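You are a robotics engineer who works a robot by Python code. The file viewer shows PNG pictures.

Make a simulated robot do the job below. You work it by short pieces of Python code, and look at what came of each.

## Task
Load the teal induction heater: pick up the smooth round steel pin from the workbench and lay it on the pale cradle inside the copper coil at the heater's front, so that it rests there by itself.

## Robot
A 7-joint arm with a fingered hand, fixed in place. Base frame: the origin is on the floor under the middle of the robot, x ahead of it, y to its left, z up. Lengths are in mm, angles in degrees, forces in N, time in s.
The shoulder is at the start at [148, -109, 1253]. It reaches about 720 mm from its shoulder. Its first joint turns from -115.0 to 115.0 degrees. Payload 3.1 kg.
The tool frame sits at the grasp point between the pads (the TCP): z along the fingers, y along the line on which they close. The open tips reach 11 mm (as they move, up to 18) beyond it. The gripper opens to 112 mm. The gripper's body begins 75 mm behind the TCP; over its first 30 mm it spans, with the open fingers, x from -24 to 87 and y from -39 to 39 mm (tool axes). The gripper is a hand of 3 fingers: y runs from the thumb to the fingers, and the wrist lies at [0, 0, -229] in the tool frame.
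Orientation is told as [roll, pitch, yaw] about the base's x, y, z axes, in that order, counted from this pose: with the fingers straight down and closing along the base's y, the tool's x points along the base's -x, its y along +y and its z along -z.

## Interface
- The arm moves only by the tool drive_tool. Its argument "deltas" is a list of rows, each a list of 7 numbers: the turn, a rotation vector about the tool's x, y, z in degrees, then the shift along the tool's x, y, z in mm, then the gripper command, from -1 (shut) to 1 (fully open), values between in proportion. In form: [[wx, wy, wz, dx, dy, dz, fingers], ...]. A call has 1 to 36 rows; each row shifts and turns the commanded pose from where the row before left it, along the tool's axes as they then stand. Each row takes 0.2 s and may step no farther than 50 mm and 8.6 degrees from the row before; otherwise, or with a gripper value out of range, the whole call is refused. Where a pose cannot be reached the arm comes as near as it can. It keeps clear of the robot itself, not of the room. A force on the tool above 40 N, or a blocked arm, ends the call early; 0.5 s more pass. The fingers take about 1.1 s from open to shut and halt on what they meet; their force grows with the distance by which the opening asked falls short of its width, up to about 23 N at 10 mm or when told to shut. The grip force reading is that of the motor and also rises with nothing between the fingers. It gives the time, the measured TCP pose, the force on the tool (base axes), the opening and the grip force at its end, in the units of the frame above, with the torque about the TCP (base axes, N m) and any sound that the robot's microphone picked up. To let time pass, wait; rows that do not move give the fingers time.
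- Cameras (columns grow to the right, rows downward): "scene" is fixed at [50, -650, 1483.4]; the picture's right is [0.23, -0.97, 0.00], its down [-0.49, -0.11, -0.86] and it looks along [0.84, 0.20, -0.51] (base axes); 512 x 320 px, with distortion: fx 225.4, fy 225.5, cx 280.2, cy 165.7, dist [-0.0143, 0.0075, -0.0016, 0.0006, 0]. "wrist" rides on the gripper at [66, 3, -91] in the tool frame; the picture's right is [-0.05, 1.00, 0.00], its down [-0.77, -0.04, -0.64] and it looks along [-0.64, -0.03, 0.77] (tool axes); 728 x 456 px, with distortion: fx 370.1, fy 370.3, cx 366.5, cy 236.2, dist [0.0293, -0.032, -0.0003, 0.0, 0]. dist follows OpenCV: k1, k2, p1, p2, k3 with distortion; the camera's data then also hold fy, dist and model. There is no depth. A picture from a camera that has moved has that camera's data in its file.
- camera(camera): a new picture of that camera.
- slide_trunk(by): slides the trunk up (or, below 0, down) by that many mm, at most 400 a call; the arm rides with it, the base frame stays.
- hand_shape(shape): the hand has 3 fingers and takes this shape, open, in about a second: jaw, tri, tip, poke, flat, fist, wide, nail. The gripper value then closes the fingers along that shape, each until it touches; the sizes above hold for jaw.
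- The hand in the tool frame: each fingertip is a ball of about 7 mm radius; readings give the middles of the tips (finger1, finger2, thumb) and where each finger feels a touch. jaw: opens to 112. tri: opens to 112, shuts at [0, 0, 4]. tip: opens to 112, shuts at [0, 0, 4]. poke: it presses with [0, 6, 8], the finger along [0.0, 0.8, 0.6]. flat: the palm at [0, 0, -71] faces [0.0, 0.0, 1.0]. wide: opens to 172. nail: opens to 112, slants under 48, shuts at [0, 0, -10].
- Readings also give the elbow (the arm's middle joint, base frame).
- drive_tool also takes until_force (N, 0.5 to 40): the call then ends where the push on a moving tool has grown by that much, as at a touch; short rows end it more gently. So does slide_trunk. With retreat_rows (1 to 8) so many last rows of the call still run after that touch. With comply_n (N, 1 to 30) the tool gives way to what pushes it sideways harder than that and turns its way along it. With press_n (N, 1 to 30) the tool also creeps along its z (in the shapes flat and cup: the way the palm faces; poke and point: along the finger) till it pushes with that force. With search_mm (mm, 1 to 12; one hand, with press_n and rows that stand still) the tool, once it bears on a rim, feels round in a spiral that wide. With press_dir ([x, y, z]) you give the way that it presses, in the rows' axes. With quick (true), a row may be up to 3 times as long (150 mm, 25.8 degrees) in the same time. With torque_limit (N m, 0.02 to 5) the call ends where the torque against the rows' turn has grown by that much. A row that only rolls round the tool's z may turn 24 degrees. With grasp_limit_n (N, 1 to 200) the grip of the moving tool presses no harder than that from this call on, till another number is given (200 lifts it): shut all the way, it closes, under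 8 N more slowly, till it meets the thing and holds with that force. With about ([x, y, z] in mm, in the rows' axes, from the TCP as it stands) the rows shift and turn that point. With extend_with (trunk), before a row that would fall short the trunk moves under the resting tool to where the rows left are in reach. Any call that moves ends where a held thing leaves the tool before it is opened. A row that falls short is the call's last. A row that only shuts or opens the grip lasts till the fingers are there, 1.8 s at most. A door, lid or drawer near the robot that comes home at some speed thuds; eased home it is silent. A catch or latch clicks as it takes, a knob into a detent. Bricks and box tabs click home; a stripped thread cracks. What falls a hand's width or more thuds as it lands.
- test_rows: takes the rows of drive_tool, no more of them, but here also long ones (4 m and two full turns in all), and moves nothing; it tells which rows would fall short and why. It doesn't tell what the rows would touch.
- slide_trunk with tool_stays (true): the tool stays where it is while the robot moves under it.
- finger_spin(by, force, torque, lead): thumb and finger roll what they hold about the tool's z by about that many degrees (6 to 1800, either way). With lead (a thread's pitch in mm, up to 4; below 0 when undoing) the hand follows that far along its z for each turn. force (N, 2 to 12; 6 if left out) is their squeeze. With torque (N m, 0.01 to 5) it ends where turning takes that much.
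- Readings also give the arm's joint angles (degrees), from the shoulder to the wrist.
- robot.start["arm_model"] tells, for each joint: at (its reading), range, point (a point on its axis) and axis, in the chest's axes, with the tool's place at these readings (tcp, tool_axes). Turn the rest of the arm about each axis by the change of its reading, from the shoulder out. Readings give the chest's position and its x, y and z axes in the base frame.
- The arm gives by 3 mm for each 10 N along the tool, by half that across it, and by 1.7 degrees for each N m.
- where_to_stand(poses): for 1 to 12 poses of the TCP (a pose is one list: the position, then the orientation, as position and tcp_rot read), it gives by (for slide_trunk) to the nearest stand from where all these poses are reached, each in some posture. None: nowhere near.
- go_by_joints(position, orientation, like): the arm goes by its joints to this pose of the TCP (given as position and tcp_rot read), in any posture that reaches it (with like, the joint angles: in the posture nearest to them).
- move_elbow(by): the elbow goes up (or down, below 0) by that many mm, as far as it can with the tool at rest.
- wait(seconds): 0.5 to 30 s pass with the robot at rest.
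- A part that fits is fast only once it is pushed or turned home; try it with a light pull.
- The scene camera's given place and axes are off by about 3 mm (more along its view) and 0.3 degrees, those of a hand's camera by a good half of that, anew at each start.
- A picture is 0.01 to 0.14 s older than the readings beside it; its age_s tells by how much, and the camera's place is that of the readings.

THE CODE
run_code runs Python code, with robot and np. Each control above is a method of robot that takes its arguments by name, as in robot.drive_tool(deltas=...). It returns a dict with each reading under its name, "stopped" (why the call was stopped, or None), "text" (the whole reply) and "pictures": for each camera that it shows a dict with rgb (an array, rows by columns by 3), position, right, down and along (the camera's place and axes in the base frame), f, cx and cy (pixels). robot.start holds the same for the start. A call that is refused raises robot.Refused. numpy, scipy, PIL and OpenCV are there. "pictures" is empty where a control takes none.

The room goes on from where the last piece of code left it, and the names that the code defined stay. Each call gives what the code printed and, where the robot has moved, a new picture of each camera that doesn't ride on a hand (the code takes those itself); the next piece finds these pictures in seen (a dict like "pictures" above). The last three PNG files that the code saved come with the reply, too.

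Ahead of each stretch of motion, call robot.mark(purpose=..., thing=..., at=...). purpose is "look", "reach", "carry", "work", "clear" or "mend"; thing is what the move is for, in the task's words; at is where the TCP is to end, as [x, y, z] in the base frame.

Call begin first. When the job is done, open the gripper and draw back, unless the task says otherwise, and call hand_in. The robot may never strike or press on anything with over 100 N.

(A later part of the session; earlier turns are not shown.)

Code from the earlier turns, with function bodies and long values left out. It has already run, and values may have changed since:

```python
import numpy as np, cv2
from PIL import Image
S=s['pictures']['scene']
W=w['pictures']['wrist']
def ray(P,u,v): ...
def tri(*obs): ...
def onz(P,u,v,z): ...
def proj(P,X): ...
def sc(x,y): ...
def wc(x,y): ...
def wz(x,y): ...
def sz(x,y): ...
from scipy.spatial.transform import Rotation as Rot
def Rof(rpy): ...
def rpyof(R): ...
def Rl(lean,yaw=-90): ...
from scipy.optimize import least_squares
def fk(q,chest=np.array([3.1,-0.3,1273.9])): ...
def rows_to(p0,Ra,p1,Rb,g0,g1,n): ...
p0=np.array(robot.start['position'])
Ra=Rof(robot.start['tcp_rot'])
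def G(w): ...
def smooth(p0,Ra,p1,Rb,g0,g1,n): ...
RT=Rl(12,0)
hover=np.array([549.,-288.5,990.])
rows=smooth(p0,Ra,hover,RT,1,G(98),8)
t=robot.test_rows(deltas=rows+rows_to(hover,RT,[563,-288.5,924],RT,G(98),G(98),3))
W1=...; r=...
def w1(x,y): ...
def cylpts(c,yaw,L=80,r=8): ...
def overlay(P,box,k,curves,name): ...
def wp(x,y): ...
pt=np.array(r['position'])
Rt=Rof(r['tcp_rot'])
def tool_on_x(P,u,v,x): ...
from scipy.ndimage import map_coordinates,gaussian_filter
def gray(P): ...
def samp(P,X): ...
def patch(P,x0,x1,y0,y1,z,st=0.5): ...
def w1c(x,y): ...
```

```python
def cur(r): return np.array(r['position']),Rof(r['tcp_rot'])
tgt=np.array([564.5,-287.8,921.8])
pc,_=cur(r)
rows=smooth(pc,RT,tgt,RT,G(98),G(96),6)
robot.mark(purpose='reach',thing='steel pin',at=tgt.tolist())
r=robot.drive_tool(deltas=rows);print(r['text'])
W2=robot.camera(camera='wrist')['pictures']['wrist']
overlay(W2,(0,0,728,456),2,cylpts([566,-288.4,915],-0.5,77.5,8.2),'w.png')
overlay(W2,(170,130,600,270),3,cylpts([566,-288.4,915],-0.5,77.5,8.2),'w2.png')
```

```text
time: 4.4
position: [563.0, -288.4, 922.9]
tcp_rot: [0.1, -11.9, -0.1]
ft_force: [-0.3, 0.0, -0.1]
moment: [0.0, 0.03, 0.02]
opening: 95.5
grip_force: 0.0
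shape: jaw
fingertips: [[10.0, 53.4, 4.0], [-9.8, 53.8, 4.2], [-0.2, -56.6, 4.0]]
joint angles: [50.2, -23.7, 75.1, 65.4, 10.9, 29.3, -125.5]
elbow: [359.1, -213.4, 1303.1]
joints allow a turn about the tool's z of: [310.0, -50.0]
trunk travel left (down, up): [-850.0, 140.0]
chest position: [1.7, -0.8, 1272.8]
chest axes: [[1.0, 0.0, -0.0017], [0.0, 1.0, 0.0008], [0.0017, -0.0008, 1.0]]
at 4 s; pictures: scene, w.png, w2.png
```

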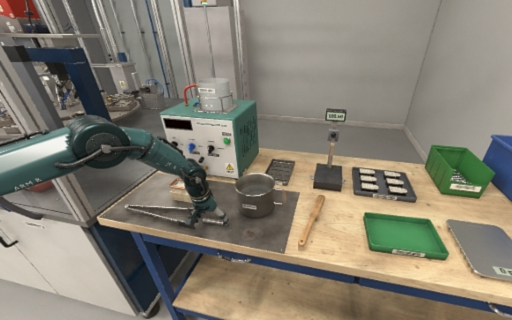

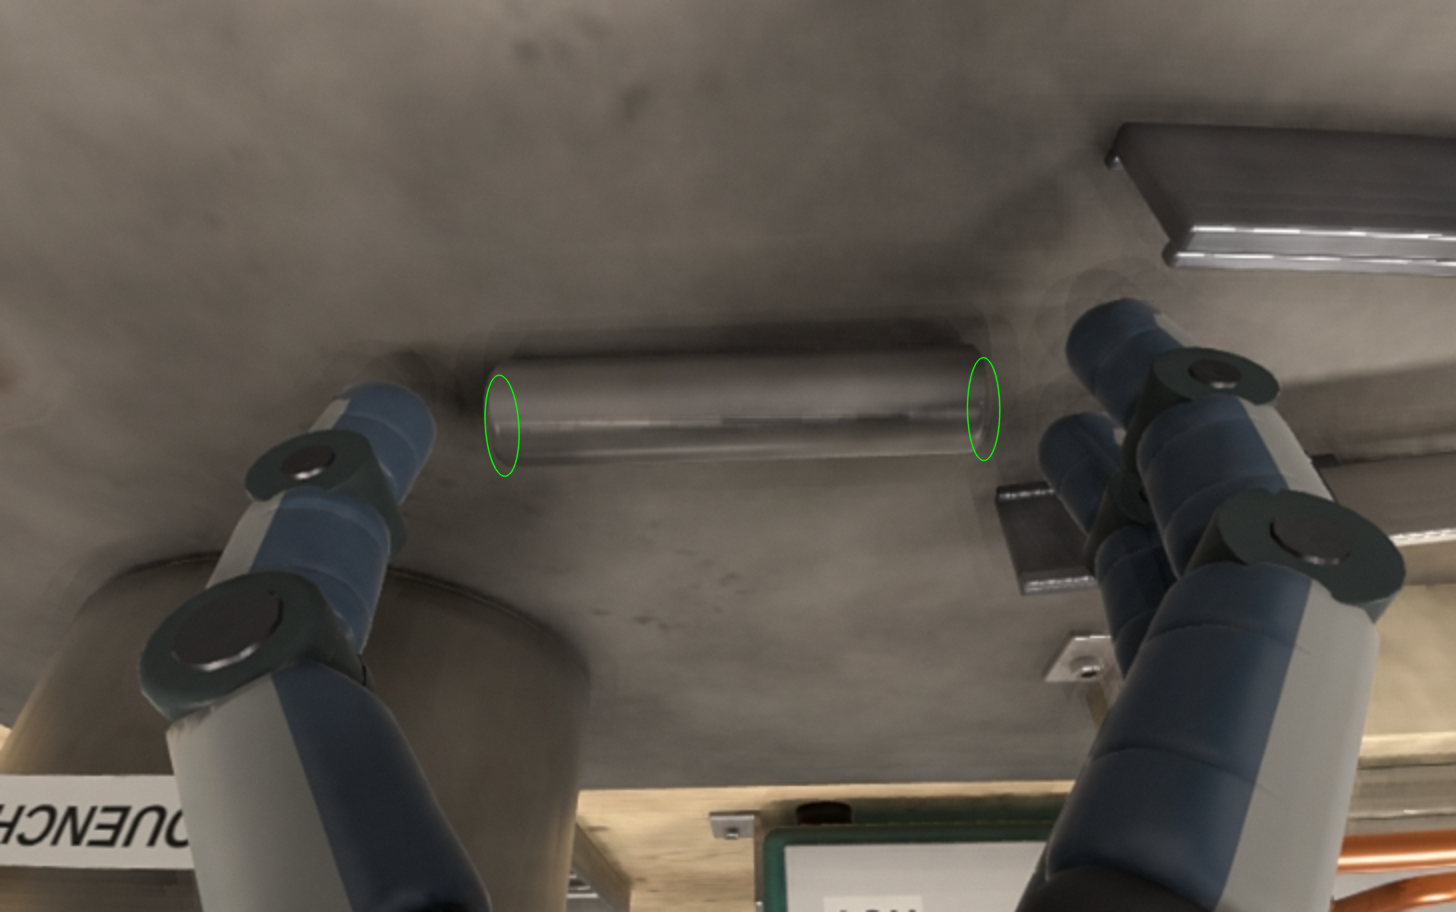

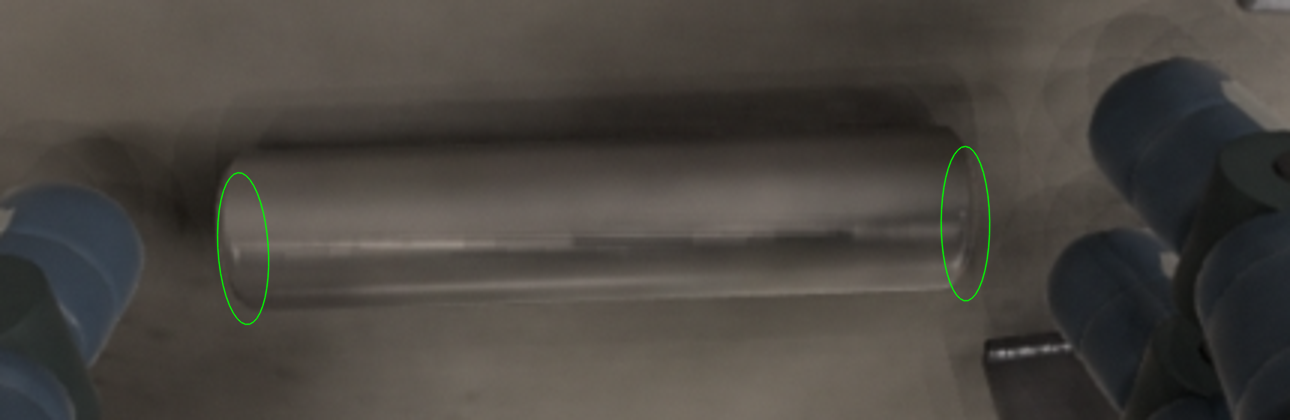

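```python
def w2c(x,y): return (W2,170+(x+.5)/3-.5,130+(y+.5)/3-.5)
def axis_fit(sils,x0):
    def res(v):
        c=np.array([v[0],-288.4,v[1]]);a=np.array([-np.sin(v[2]),np.cos(v[2]),0]);out=[]
        for ob in sils:
            o,d=ray(*ob);n=np.cross(a,d);n/=np.linalg.norm(n);out.append((abs((c-o)@n)-v[3])/np.linalg.norm(c-o)*370)
        return out
    s=least_squares(res,x0);return s.x,np.round(s.fun,1)
sils=[wp(200,285),wp(200,508),wp(1120,250),wp(1120,468),w1c(150,181),w1c(175,443),w1c(1290,135),w1c(1290,408),w2c(270,149),w2c(270,309),w2c(930,126),w2c(930,288)]
v,f=axis_fit(sils,[565,914,0,8]);print(v,np.degrees(v[2]),f)
pc,Rc=cur(r)
print('pin in tool',Rc.T@(np.array([v[0],-288.4,v[1]])-pc))
print([ (pc+Rc@np.array(f)).round(1) for f in r['fingertips']])
print(onz(*w2c(218,215),v[1]+3),onz(*w2c(968,205),v[1]+3))
def w2(x,y): return (W2,(x+.5)/2-.5,(y+.5)/2-.5)
print('bracket screw',tri(wz(167,402),w1(1012,505),w2(1088,671)))
print('heater bracket',tri(wc(626,617),w1(728,707),w2(733,831)))
```

```text
[ 5.69412352e+02  9.09317492e+02 -1.06554587e-02  8.91110657e+00] -0.6105128147964757 [ 1.4 -2.1  1.6 -2.6 -2.1  0.8 -1.7  1.4  0.9 -0.1  0.8 -0.1]
pin in tool [-3.47376425e+00 -1.43125926e-02  1.46128549e+01]
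[array([ 554.1, -235. ,  917. ]), array([ 573.5, -234.6,  920.9]), array([ 563.9, -345. ,  918.9])]
[ 563.1 -329.8  912.3] [ 566.3 -248.6  912.3]
bracket screw (array([ 686.6, -192. ,  908.5]), [0.7, 0.9, 0.5])
heater bracket (array([ 872.7, -304.2,  907.1]), [0.6, 1.7, 1.3])
at 4 s; pictures: none, as the robot has not moved
```

```python
def ncc_z(A,B,b,zs,dys=(-1,-.5,0,.5,1)):
    best=[]
    for z in zs:
        a=patch(A,*b,z)
        for dy in dys:
            c=patch(B,b[0],b[1],b[2]+dy,b[3]+dy,z)
            best.append((round(float(np.corrcoef(a.ravel(),c.ravel())[0,1]),3),float(z),dy))
    return sorted(best)[-2:]
for nm,b in [('near',(518,548,-330,-265)),('spots',(592,625,-315,-265)),('spots',(620,670,-315,-260)),('spots2',(660,730,-310,-230)),('far edge',(740,790,-310,-215))]:
    print(nm,ncc_z(W1,W2,b,np.arange(895,915,.5)),ncc_z(W,W2,b,np.arange(895,915,.5),(-2,-1,0,1,2)))
print(W2['position'],W2['along'],W2['down'])
print('tongs corner',tri(w1(975,16),w2(1125,123)),tri(w1(927,325),w2(997,488)),tri(w1(940,390),w2(1023,594)))
a=np.array(Image.fromarray(W2['rgb']).crop((170,130,600,270)).resize((1290,420),Image.BICUBIC)).astype(float)
b=np.array(Image.fromarray(W1['rgb']).crop((255,80,470,150)).resize((1290,420),Image.BICUBIC)).astype(float)
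Image.fromarray(np.clip((np.vstack([a,b])-30)*2.2,0,255).astype(np.uint8)).save('w.png')
```

```text
near [(0.088, 914.5, 0.5), (0.088, 914.5, 1)] [(0.734, 906.5, -1), (0.735, 907.0, -1)]
spots [(0.698, 906.5, 0.5), (0.698, 906.5, 1)] [(0.613, 903.5, 0), (0.614, 904.0, 0)]
spots [(0.902, 898.0, -0.5), (0.905, 898.5, -0.5)] [(0.865, 903.0, -1), (0.874, 903.0, 0)]
spots2 [(0.902, 899.0, -0.5), (0.907, 898.5, -0.5)] [(0.893, 902.0, -1), (0.904, 902.5, -1)]
far edge [(0.788, 899.0, -1), (0.789, 899.0, -0.5)] [(0.694, 902.0, 0), (0.707, 902.0, -1)]
[ 478.  -286.3  997. ] [ 0.7799 -0.0299 -0.6253] [ 0.6242 -0.0381  0.7804]
tongs corner (array([ 528.8, -235.8,  899.7]), [0.3, 0.3]) (array([ 613.3, -231.9,  895.7]), [0.3, 0.3]) (array([ 613.1, -233. ,  922.8]), [0.3, 0.3])
at 4 s; pictures: w.png
```

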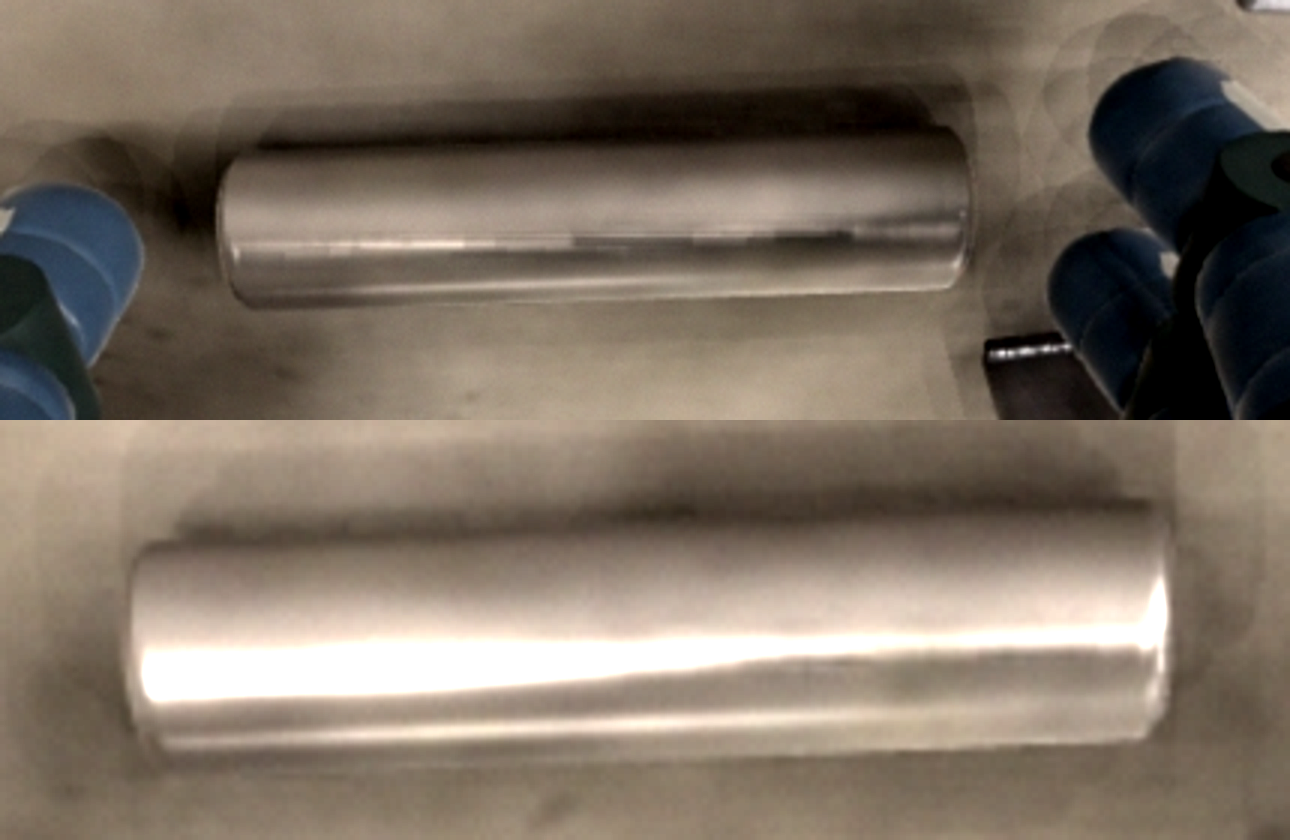

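```python
def match(A,B,c,z,h=14,m=10,st=.5):
    a=patch(A,c[0]-h,c[0]+h,c[1]-h,c[1]+h,z).astype(np.float32);b=patch(B,c[0]-h-m,c[0]+h+m,c[1]-h-m,c[1]+h+m,z).astype(np.float32)
    R=cv2.matchTemplate(b,a,cv2.TM_CCOEFF_NORMED);R=cv2.resize(R,None,fx=5,fy=5,interpolation=cv2.INTER_CUBIC)
    i,j=np.unravel_index(R.argmax(),R.shape);d=((np.array([i,j])+.5)/5-.5)*st-m
    return R.max(),d,proj(B,[c[0]+d[0],c[1]+d[1],z])[0]
mat=[]
for c in [(530,-310),(530,-285),(615,-295),(640,-300),(660,-300),(665,-280),(690,-300),(690,-260),(720,-280),(730,-240),(535,-365),(640,-270)]:
    ob=[(2,*proj(W2,[*c,902])[0])]
    for k,P in ((0,W),(1,W1)):
        q,d,uv=match(W2,P,c,902)
        print(c,k,round(float(q),2),d.round(1),end=' | ')
        if q>0.7: ob.append((k,*uv))
    print()
    if len(ob)>1: mat.append((c,ob))
```

```text
(530, -310) 0 0.55 [-2.2  0.2] | (530, -310) 1 0.6 [10.2 10.2] | 
(530, -285) 0 0.62 [-2.7  0.7] | (530, -285) 1 0.27 [8.6 0.3] | 
(615, -295) 0 0.55 [-2.2  0.3] | (615, -295) 1 0.78 [-8.7 10.2] | 
(640, -300) 0 0.89 [-1.3  0.4] | (640, -300) 1 0.9 [2.2 0.3] | 
(660, -300) 0 0.88 [-1.2  0.7] | (660, -300) 1 0.87 [2.6 0.7] | 
(665, -280) 0 0.89 [-1.2  0.2] | (665, -280) 1 0.74 [2.2 0.3] | 
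(690, -300) 0 0.86 [-0.7  0.2] | (690, -300) 1 0.86 [2.9 0.3] | 
(690, -260) 0 0.92 [-0.7  0.8] | (690, -260) 1 0.94 [2.8 1.3] | 
(720, -280) 0 0.85 [0.  0.2] | (720, -280) 1 0.87 [3.7 0.4] | 
(730, -240) 0 0.85 [-1.1  0.3] | (730, -240) 1 0.86 [3.2 0.8] | 
(535, -365) 0 0.8 [-2.4 -0.2] | (535, -365) 1 0.78 [ 2.8 -1.1] | 
(640, -270) 0 0.79 [-1.3  0.9] | (640, -270) 1 0.87 [2.2 1.2] |
at 4 s; pictures: none, as the robot has not moved
```

```python
c=robot.camera(camera='wrist');W3=c['pictures']['wrist']
print({k:v for k,v in c.items() if k!='pictures'})
print({k:v for k,v in W3.items() if k!='rgb'})
for cc in [(530,-310),(640,-300),(690,-260),(535,-365)]:
    print(cc,match(W2,W3,cc,902)[:2],proj(W2,[*cc,902]))
print(robot.test_rows(deltas=[[0,0,0,0,0,0,G(96)]])['text'])
```

```text
{'stopped': None, 'text': 'taken', 'taken': ''}
{'position': array([ 478. , -286.3,  997. ]), 'right': array([0.0471, 0.9988, 0.0111]), 'down': array([ 0.6242, -0.0381,  0.7804]), 'along': array([ 0.7799, -0.0299, -0.6253]), 'f': 370.1, 'cx': 366.5, 'cy': 236.2, 'fy': 370.3, 'dist': array([ 0.0293, -0.032 , -0.0003,  0.    ,  0.    ]), 'model': 'radial', 'age_s': 0.04}
(530, -310) (np.float32(0.91501176), array([ 0.3, -0.2])) [[284.18736447  85.42592689]]
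(640, -300) (np.float32(0.9380133), array([-0.2,  0. ])) [[352.36066572 290.94013971]]
(690, -260) (np.float32(0.9464445), array([0. , 0.1])) [[424.79787679 330.96161278]]
(535, -365) (np.float32(0.6858673), array([-0.8,  2.8])) [[ 96.69733735 111.42172713]]
every row is in reach
fingertips at the last pose, as now bent (base frame): [[552.0, -235.0, 916.0], [572.0, -235.0, 921.0], [562.0, -345.0, 919.0]]
at 4 s; pictures: scene
```

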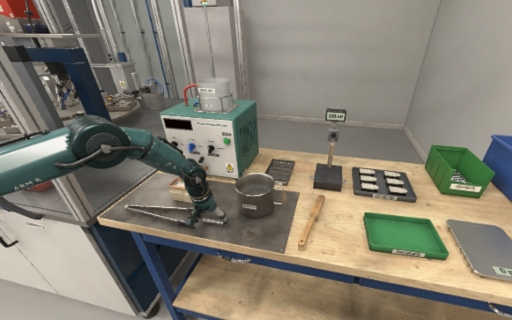

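```python
robot.mark(purpose='reach',thing='steel pin',at=[568.5,-289,915.5])
r=robot.drive_tool(deltas=[[0,0,0,-3.0,0,4.3,G(94)],[0,0,0,-2.0,0,3.0,G(92)]],until_force=3);print(r['text'])
W4=robot.camera(camera='wrist')['pictures']['wrist']
print(W4['position'])
overlay(W4,(0,0,728,456),2,cylpts([569.3,-288.8,909.5],-0.6,80,9),'w.png')
```

```text
time: 5.3
position: [567.2, -289.1, 918.1]
tcp_rot: [0.0, -12.0, -0.1]
ft_force: [0.4, 0.4, 0.0]
moment: [-0.02, -0.01, -0.06]
opening: 91.9
grip_force: 0.0
shape: jaw
fingertips: [[10.6, 52.8, 3.4], [-10.2, 52.3, 3.2], [0.2, -52.6, 3.7]]
joint angles: [49.0, -22.5, 77.1, 62.3, 10.6, 30.2, -125.2]
elbow: [364.8, -213.2, 1292.1]
joints allow a turn about the tool's z of: [310.0, -50.0]
trunk travel left (down, up): [-850.0, 140.0]
chest position: [1.7, -0.8, 1272.8]
chest axes: [[1.0, 0.0, -0.0017], [0.0, 1.0, 0.0008], [0.0017, -0.0008, 1.0]]
[ 483.1 -286.5  992.2]
at 5 s; pictures: scene, w.png
```

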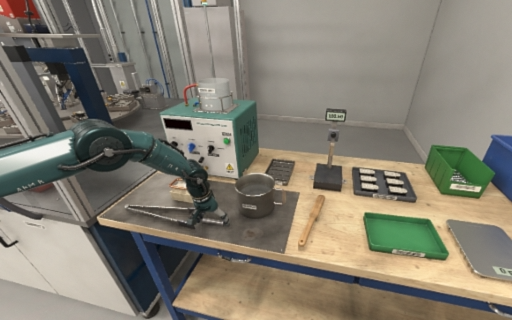

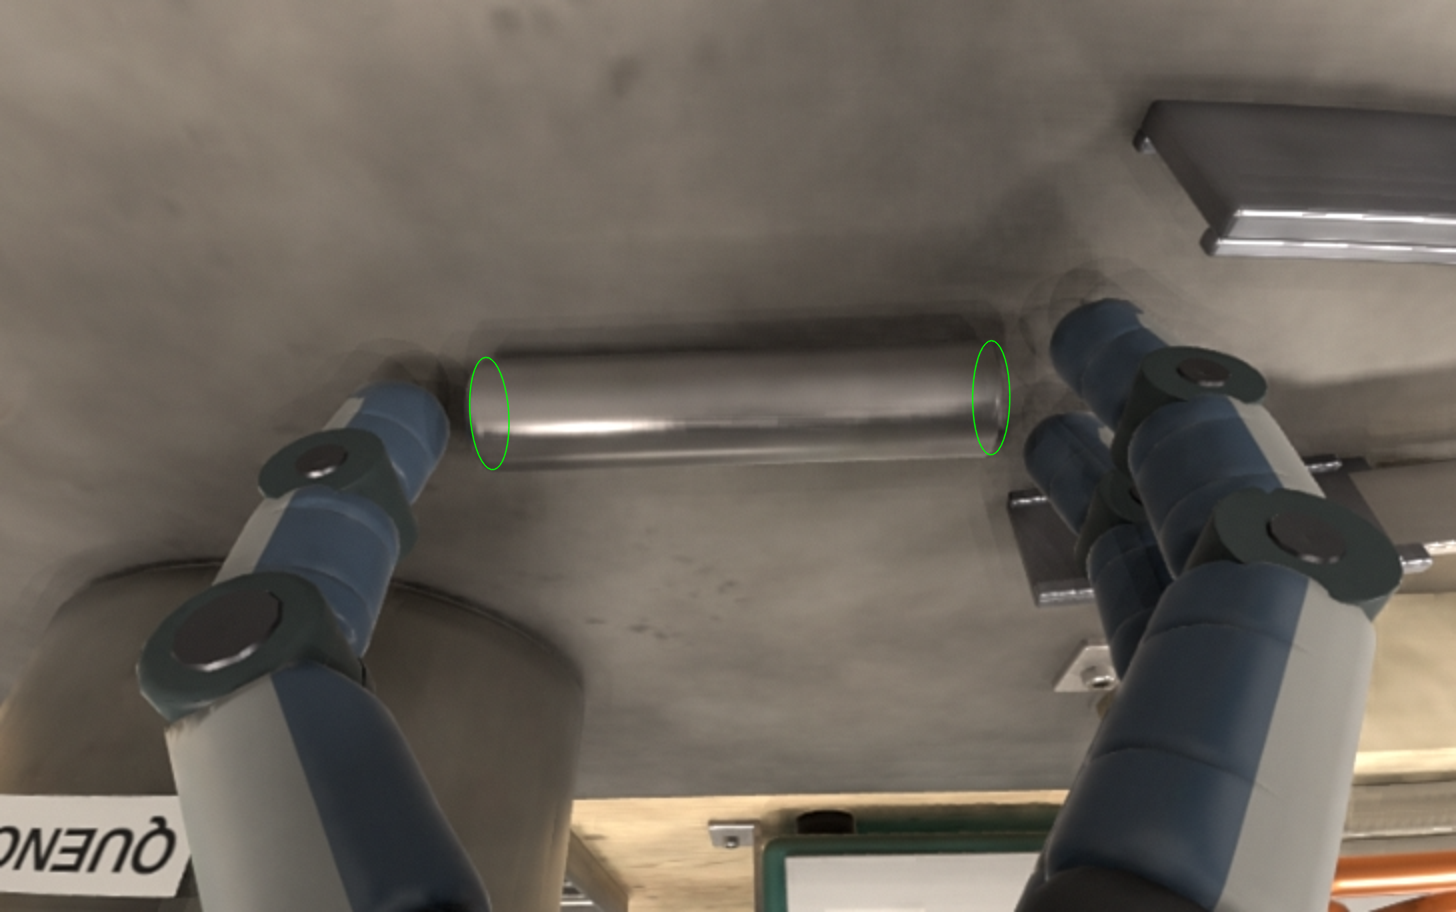

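```python
robot.mark(purpose='reach',thing='steel pin',at=[568,-289,917])
r=robot.drive_tool(deltas=[[0,0,0,-0.6,0,1.2,G(86)],[0,0,0,0,0,0,G(66)],[0,0,0,0,0,0,G(66)]],grasp_limit_n=12);print(r['text'])
W5=robot.camera(camera='wrist')['pictures']['wrist']
print(W5['position'])
Image.fromarray(W5['rgb']).resize((1456,912),Image.BICUBIC).save('w.png')
```

```text
time: 6.7
position: [569.6, -289.7, 915.1]
tcp_rot: [0.0, -12.0, -0.1]
ft_force: [-0.1, -0.1, 0.3]
mean force: [0.08, 0.35, 0.32]
moment: [0.04, 0.02, 0.02]
opening: 72.3
grip_force: 12.4
shape: jaw
fingertips: [[9.4, 42.0, 4.6], [-10.7, 42.6, 4.2], [1.0, -46.8, 4.0]]
touch: [[8.7, 38.1, 4.4], [-8.8, 38.1, 3.8], [0.3, -42.1, 2.5]]
joint angles: [48.8, -22.3, 77.5, 61.8, 10.5, 30.3, -125.1]
elbow: [364.6, -211.5, 1292.5]
joints allow a turn about the tool's z of: [310.0, -50.0]
trunk travel left (down, up): [-850.0, 140.0]
chest position: [1.8, -0.8, 1272.8]
chest axes: [[1.0, 0.0, -0.0018], [0.0, 1.0, 0.0008], [0.0018, -0.0008, 1.0]]
[ 485.3 -286.3  991. ]
at 7 s; pictures: scene, w.png
```

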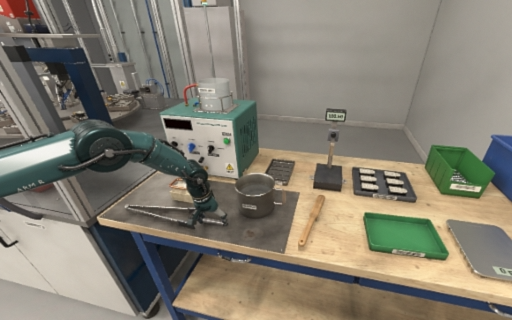

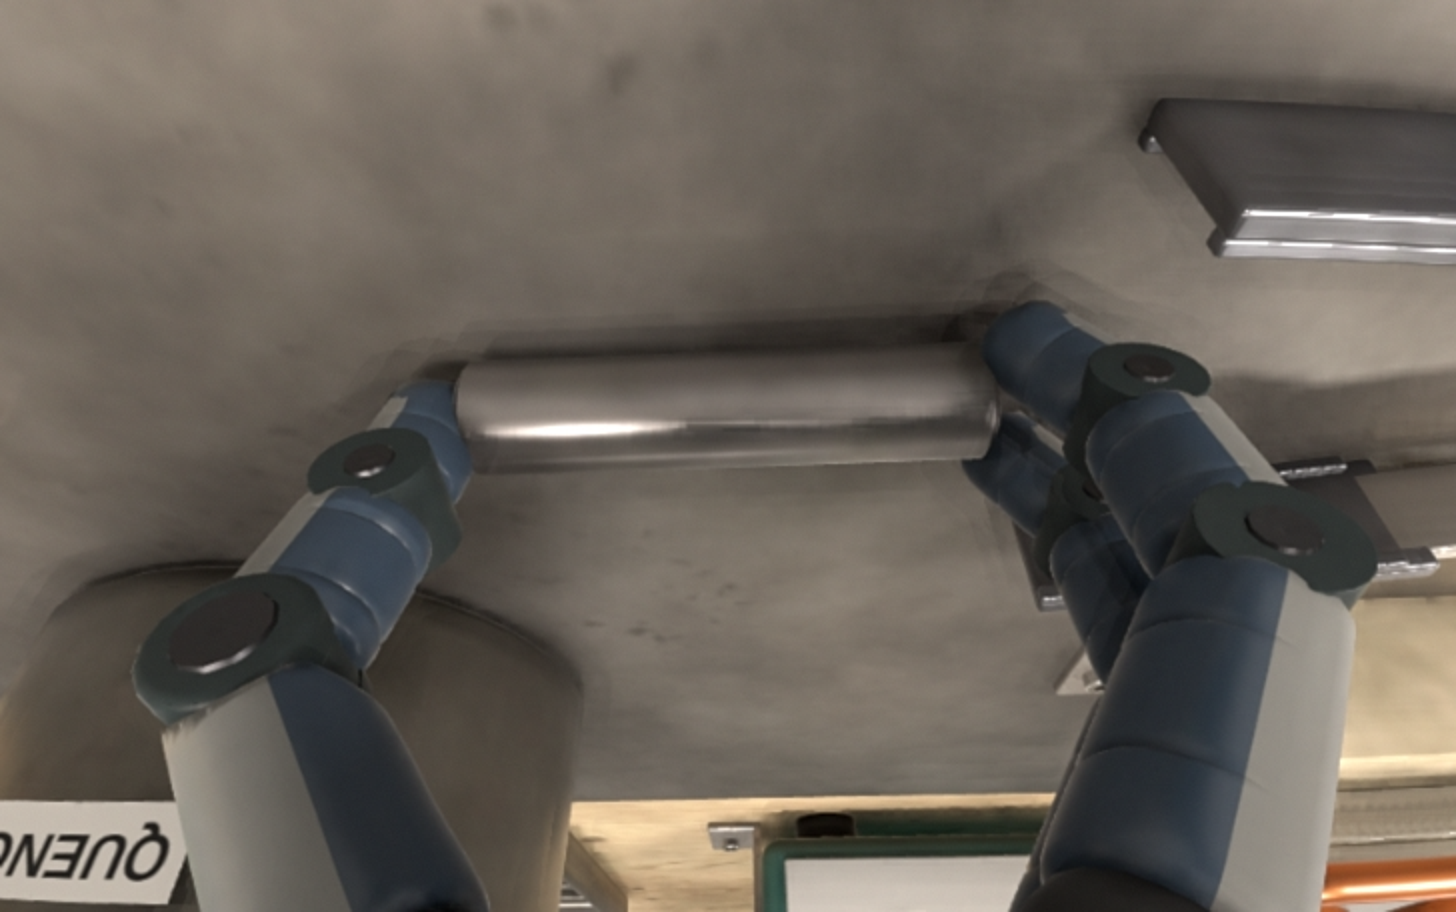

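```python
def bez(Ps,n):
    Ps=np.array(Ps,float);t=np.linspace(0,1,400)[:,None]
    B=(1-t)**3*Ps[0]+3*(1-t)**2*t*Ps[1]+3*(1-t)*t**2*Ps[2]+t**3*Ps[3]
    L=np.r_[0,np.cumsum(np.linalg.norm(np.diff(B,axis=0),axis=1))];s=np.linspace(0,1,n+1);s=0.25*s+0.75*(3*s**2-2*s**3)
    return np.stack([np.interp(s*L[-1],L,B[:,k]) for k in range(3)],1)
pts=bez([[569,-289.3,916],[565,-289.3,1040],[630,-180,1050],[682,-118.5,1020]],14)
rows=[[0,0,0,*map(float,RT.T@d),G(66)] for d in np.diff(pts,axis=0)]
t=robot.test_rows(deltas=rows+[[0,0,0,*map(float,RT.T@np.array([0,0,-25.])),G(66)]]*2);print(t['text'])
if 'every row' in t['text']:
    robot.mark(purpose='carry',thing='steel pin',at=[682,-118.5,1020])
    r=robot.drive_tool(deltas=rows);print(r['text'])
    W6=robot.camera(camera='wrist')['pictures']['wrist']
    print(W6['position'])
    Image.fromarray(W6['rgb']).resize((1456,912),Image.BICUBIC).save('w.png')
```

```text
every row is in reach
fingertips at the last pose, as now bent (base frame): [[673.0, -77.0, 963.0], [692.0, -77.0, 967.0], [683.0, -166.0, 965.0]]
time: 9.4
position: [645.9, -167.9, 1034.6]
tcp_rot: [0.0, -12.1, -0.1]
ft_force: [0.2, 0.0, 0.0]
moment: [0.01, -0.01, 0.0]
opening: 65.6
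grip_force: 0.0
shape: jaw
fingertips: [[9.2, 38.4, 4.7], [-10.7, 40.2, 5.2], [0.4, -40.1, 4.8]]
joint angles: [34.7, -23.2, 61.1, 62.3, 3.4, 44.8, -103.6]
elbow: [392.8, -125.4, 1358.3]
joints allow a turn about the tool's z of: [290.0, -70.0]
trunk travel left (down, up): [-850.0, 140.0]
chest position: [1.2, -1.1, 1272.8]
chest axes: [[1.0, 0.0001, -0.0014], [-0.0001, 1.0, 0.001], [0.0014, -0.001, 1.0]]
heard: thud
stopped in row 12: the held thing left the tool; the commanded pose is now the measured one
[ 562.2 -162.3 1110.7]
at 10 s; pictures: scene, w.png
```

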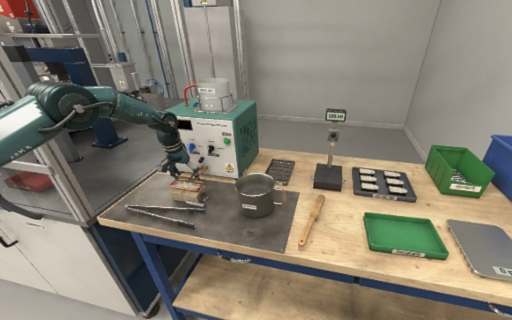

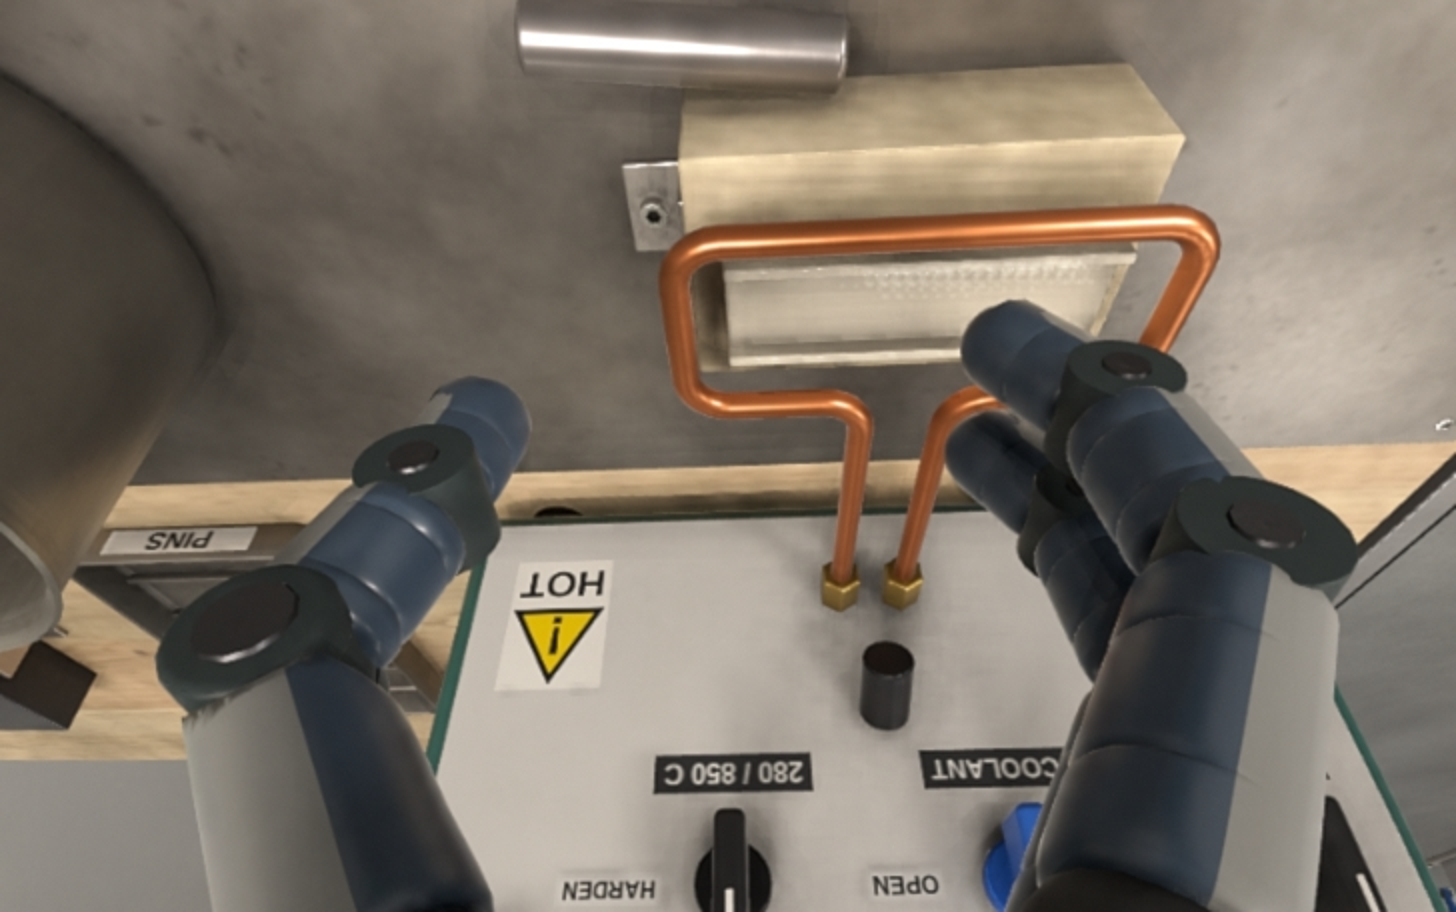

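```python
W7=robot.camera(camera='wrist')['pictures']['wrist'];S7=robot.camera(camera='scene')['pictures']['scene']
print(W7['position'],W7['along'])
Image.fromarray(W7['rgb']).resize((1456,912),Image.BICUBIC).save('w.png')
box=(110,150,250,240)
Image.fromarray(np.vstack([np.array(Image.fromarray(P['rgb']).crop(box).resize((1120,720),Image.BICUBIC)) for P in (S,S7)])).save('s.png')
```

```text
[ 562.2 -162.3 1110.7] [ 0.7811 -0.0299 -0.6238]
at 10 s; pictures: w.png, s.png
```

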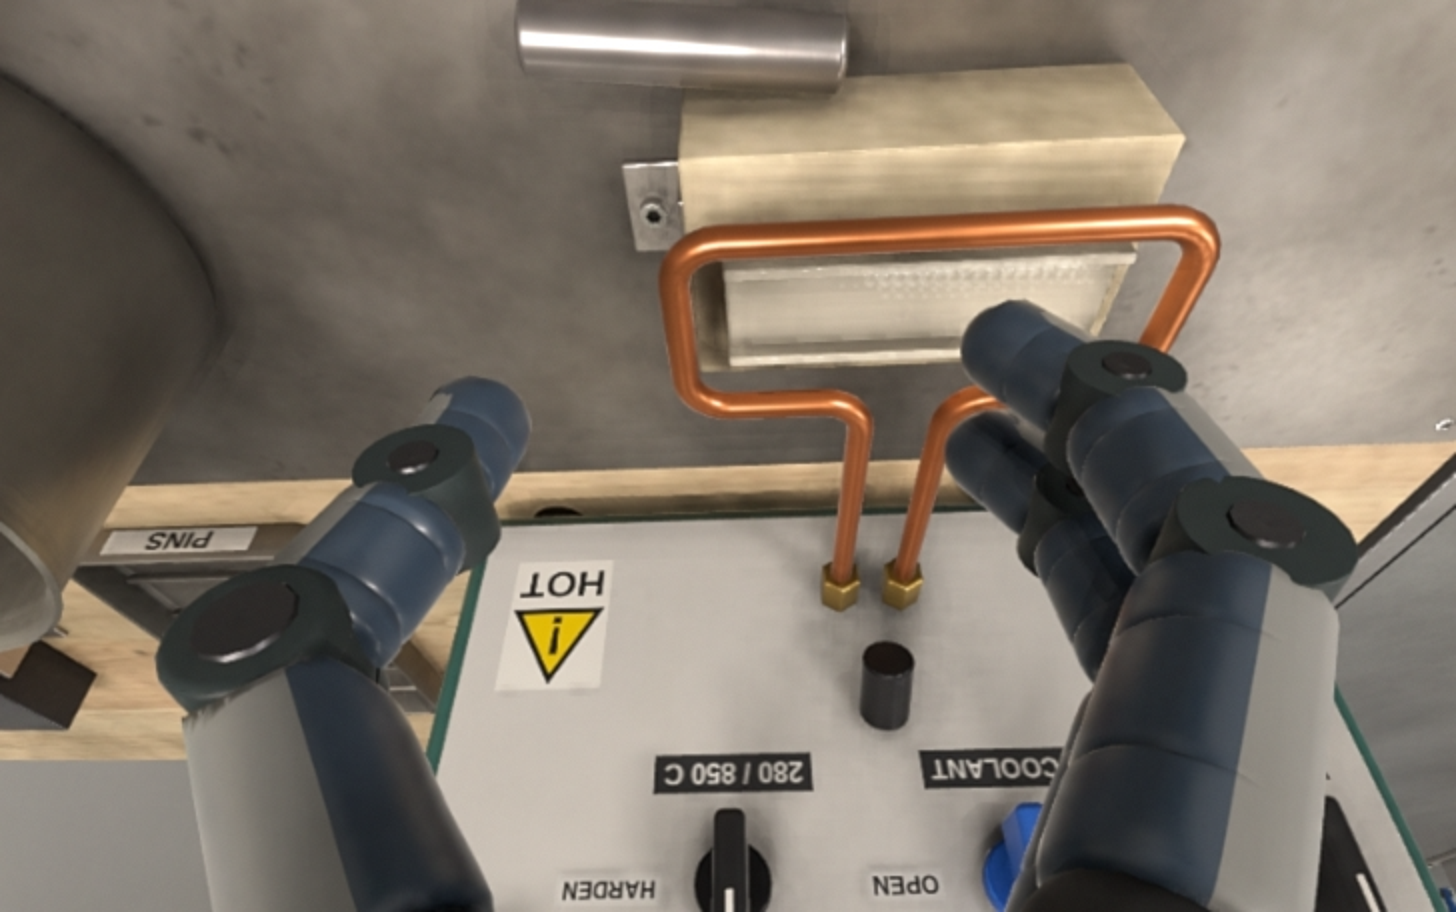

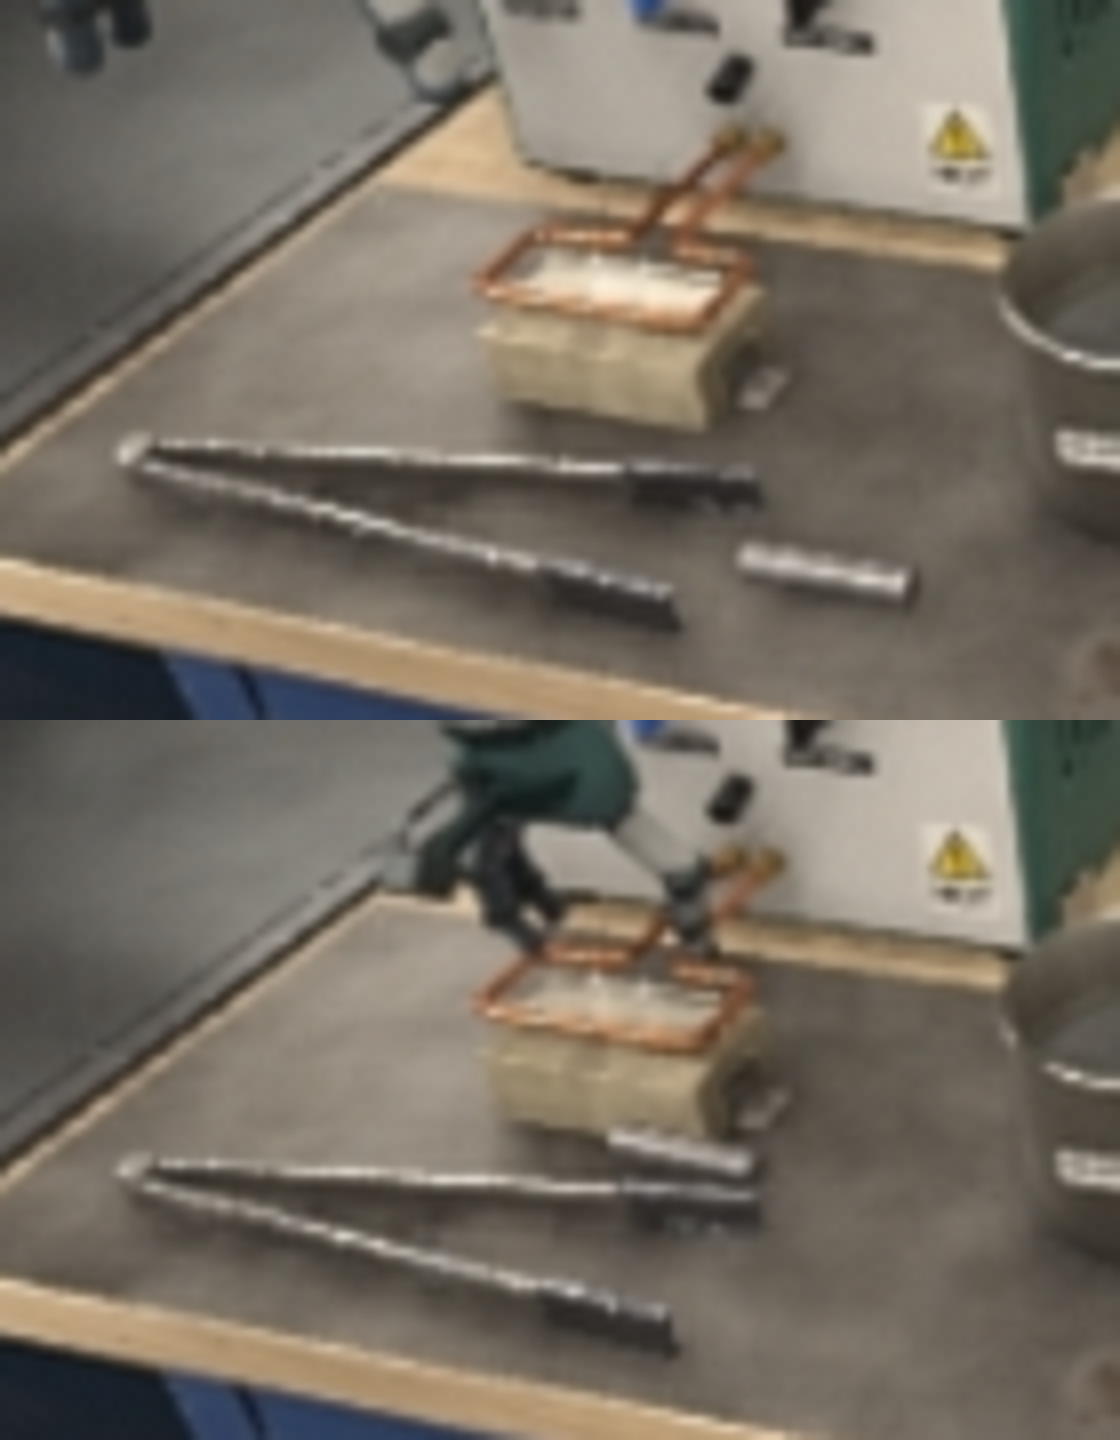

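```python
def w7(x,y): return (W7,(x+.5)/2-.5,(y+.5)/2-.5)
def s7(x,y): return (S7,110+(x+.5)/8-.5,150+(y-720+.5)/8-.5)
def s0(x,y): return (S,110+(x+.5)/8-.5,150+(y+.5)/8-.5)
print('pin',tri(w7(520,35),s7(755,1164)),tri(w7(845,52),s7(610,1138)))
for z in (909,911,913): print(z,onz(*w7(522,35),z),onz(*w7(843,52),z))
print('brick bot R',tri(w7(684,90),wz(252,175)),'L',tri(w7(1128,64),wz(1103,142)))
print('brick top R',tri(w7(680,158),wz(262,325)),'L',tri(w7(1184,137),wz(1170,290)))
print('brick bot on 901',onz(*w7(1128,64),901),onz(*w7(860,77),901))
print('screw',tri(w7(653,214),w1(1012,505),w2(1088,671)),tri(w7(653,214),wz(167,402)))
print('cradle far R',tri(w7(731,364),wz(340,702)),'near L',tri(w7(1135,255),wz(1103,500)))
print('nuts',tri(w7(840,590),wc(849,624)),tri(w7(901,587),wc(883,622)))
print('coil far R corner',tri(w7(697,397),wz(275,765)),'near L',tri(w7(1200,222),wz(1195,462)),'near R',tri(w7(686,250),wz(278,500)))
for z in (962,965,968):
    print(z,[onz(*w7(*p),z) for p in [(940,229),(780,405),(677,320),(1178,300),(857,450),(930,450)]])
print('tongs',[onz(*p,922) for p in (s0(760,470),s7(760,1190),s0(630,468),s7(630,1188))])
d=np.abs(S7['rgb'].astype(float)-S['rgb'].astype(float)).mean(2)
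Image.fromarray(np.clip(d*4,0,255).astype(np.uint8)).crop((110,150,250,240)).resize((1120,720),Image.NEAREST).save('s.png')
Image.fromarray(W7['rgb']).crop((320,90,620,220)).resize((1500,650),Image.BICUBIC).save('w.png')
```

```text
pin (array([ 633.6, -214.5,  917.4]), [0.2, 0.2]) (array([ 639.9, -134.7,  915.2]), [3.0, 3.0])
909 [ 636.9 -216.4  909. ] [ 645.  -136.1  909. ]
911 [ 636.2 -215.9  911. ] [ 644.2 -136.4  911. ]
913 [ 635.5 -215.3  913. ] [ 643.3 -136.6  913. ]
brick bot R (array([ 661.7, -178.6,  886.9]), [0.6, 0.6]) L (array([655.7, -57.7, 898.1]), [1.0, 1.0])
brick top R (array([ 661.6, -178.6,  925.3]), [0.4, 0.4]) L (array([654.3, -58.8, 938.6]), [1.7, 1.7])
brick bot on 901 [655.2 -58.2 901. ] [ 654.9 -130.   901. ]
screw (array([ 689.5, -190.9,  907. ]), [0.4, 0.4, 0.3]) (array([ 695.4, -191.9,  896.1]), [0.5, 0.5])
cradle far R (array([ 708.3, -168.7,  952.5]), [1.2, 1.2]) near L (array([671.8, -70.5, 960. ]), [1.3, 1.3])
nuts (array([ 812.1, -132.2,  970. ]), [0.3, 0.3]) (array([ 810.5, -109.1,  970.5]), [0.0, 0.0])
coil far R corner (array([ 707.6, -178.3,  965.9]), [1.3, 1.3]) near L (array([661.2, -61.9, 965. ]), [0.4, 0.4]) near R (array([ 671.8, -177.6,  951.2]), [0.1, 0.1])
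962 [array([ 662.2, -118.3,  962. ]), array([ 717.8, -154.5,  962. ]), array([ 685.1, -180.9,  962. ]), array([686. , -55.3, 962. ]), array([ 739.3, -130.6,  962. ]), array([ 740.7, -107.9,  962. ])]
965 [array([ 660.2, -119.1,  965. ]), array([ 714.7, -154.7,  965. ]), array([ 682.6, -180.5,  965. ]), array([683.5, -57.5, 965. ]), array([ 735.7, -131.2,  965. ]), array([ 737.1, -109. ,  965. ])]
968 [array([ 658.2, -120. ,  968. ]), array([ 711.5, -154.9,  968. ]), array([ 680.1, -180.2,  968. ]), array([681. , -59.6, 968. ]), array([ 732.2, -131.9,  968. ]), array([ 733.5, -110.1,  968. ])]
tongs [array([ 612.4, -229.7,  922. ]), array([ 612.4, -229.7,  922. ]), array([ 599.6, -169.7,  922. ]), array([ 599.6, -169.7,  922. ])]
at 10 s; pictures: s.png, w.png
```

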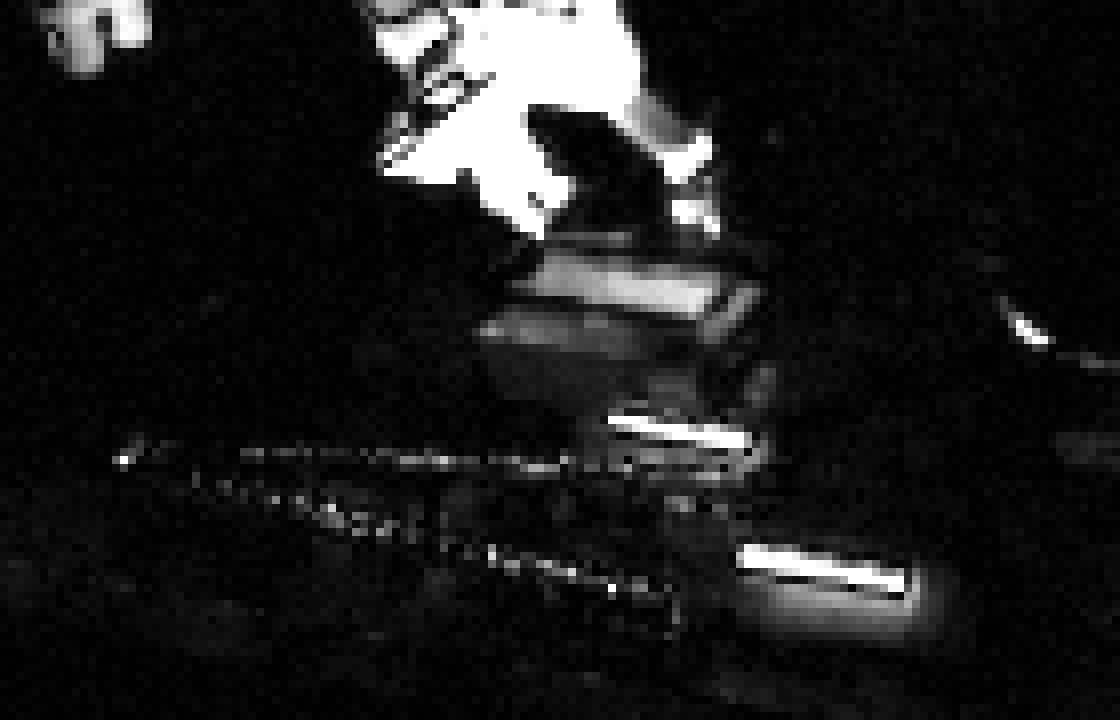

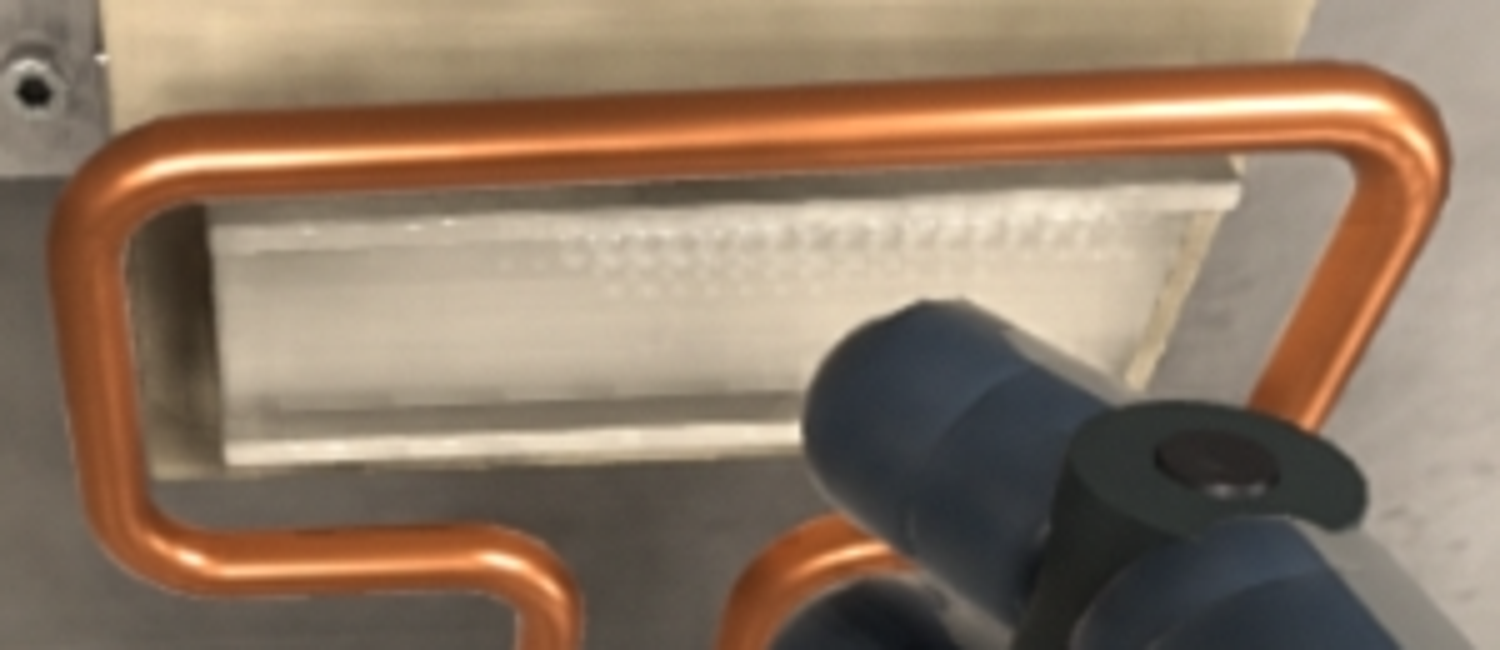

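```python
pc,Rc=cur(r)
pre=np.array([625.5,-177.5,946.])
pts=bez([pc,[630,-173,1020],[618,-177.5,985],pre],7)
rv=Rot.from_matrix(Rc.T@RT).as_rotvec(degrees=True)/7
rows=[[*map(float,rv),*map(float,RT.T@d),G(66+32*min(1,(i+1)/5))] for i,d in enumerate(np.diff(pts,axis=0))]
t=robot.test_rows(deltas=rows+[[0,0,0,0,0,31,G(98)],[0,0,0,0,-45,0,G(98)],[0,0,0,0,-45,0,G(98)]]);print(t['text'])
if 'every row' in t['text']:
    robot.mark(purpose='mend',thing='steel pin',at=pre.tolist())
    r=robot.drive_tool(deltas=rows);print(r['text'])
    W8=robot.camera(camera='wrist')['pictures']['wrist']
    print(W8['position'])
    overlay(W8,(0,0,728,456),2,cylpts([640.5,-176.2,910],-5.8,80,9)+[np.array([[654.5,-179,901],[654.5,-58,901],[654.5,-58,940],[654.5,-179,940],[654.5,-179,901]])],'w.png')
```

```text
every row is in reach
fingertips at the last pose, as now bent (base frame): [[623.0, -227.0, 909.0], [643.0, -226.0, 913.0], [633.0, -306.0, 912.0]]
time: 11.3
position: [626.2, -175.3, 946.4]
tcp_rot: [0.0, -11.9, -0.1]
ft_force: [0.6, -0.2, -0.3]
moment: [-0.02, -0.01, 0.02]
opening: 96.4
grip_force: 0.1
shape: jaw
fingertips: [[9.6, 55.7, 4.5], [-10.1, 56.1, 4.5], [0.4, -56.6, 2.2]]
joint angles: [36.7, -23.9, 71.9, 64.8, 5.1, 31.7, -106.9]
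elbow: [399.6, -135.0, 1311.4]
joints allow a turn about the tool's z of: [290.0, -70.0]
trunk travel left (down, up): [-850.0, 140.0]
chest position: [1.7, 0.3, 1273.0]
chest axes: [[1.0, 0.0, -0.0022], [0.0, 1.0, 0.0002], [0.0022, -0.0002, 1.0]]
[ 540.3 -173.2 1022.6]
at 11 s; pictures: scene, w.png
```

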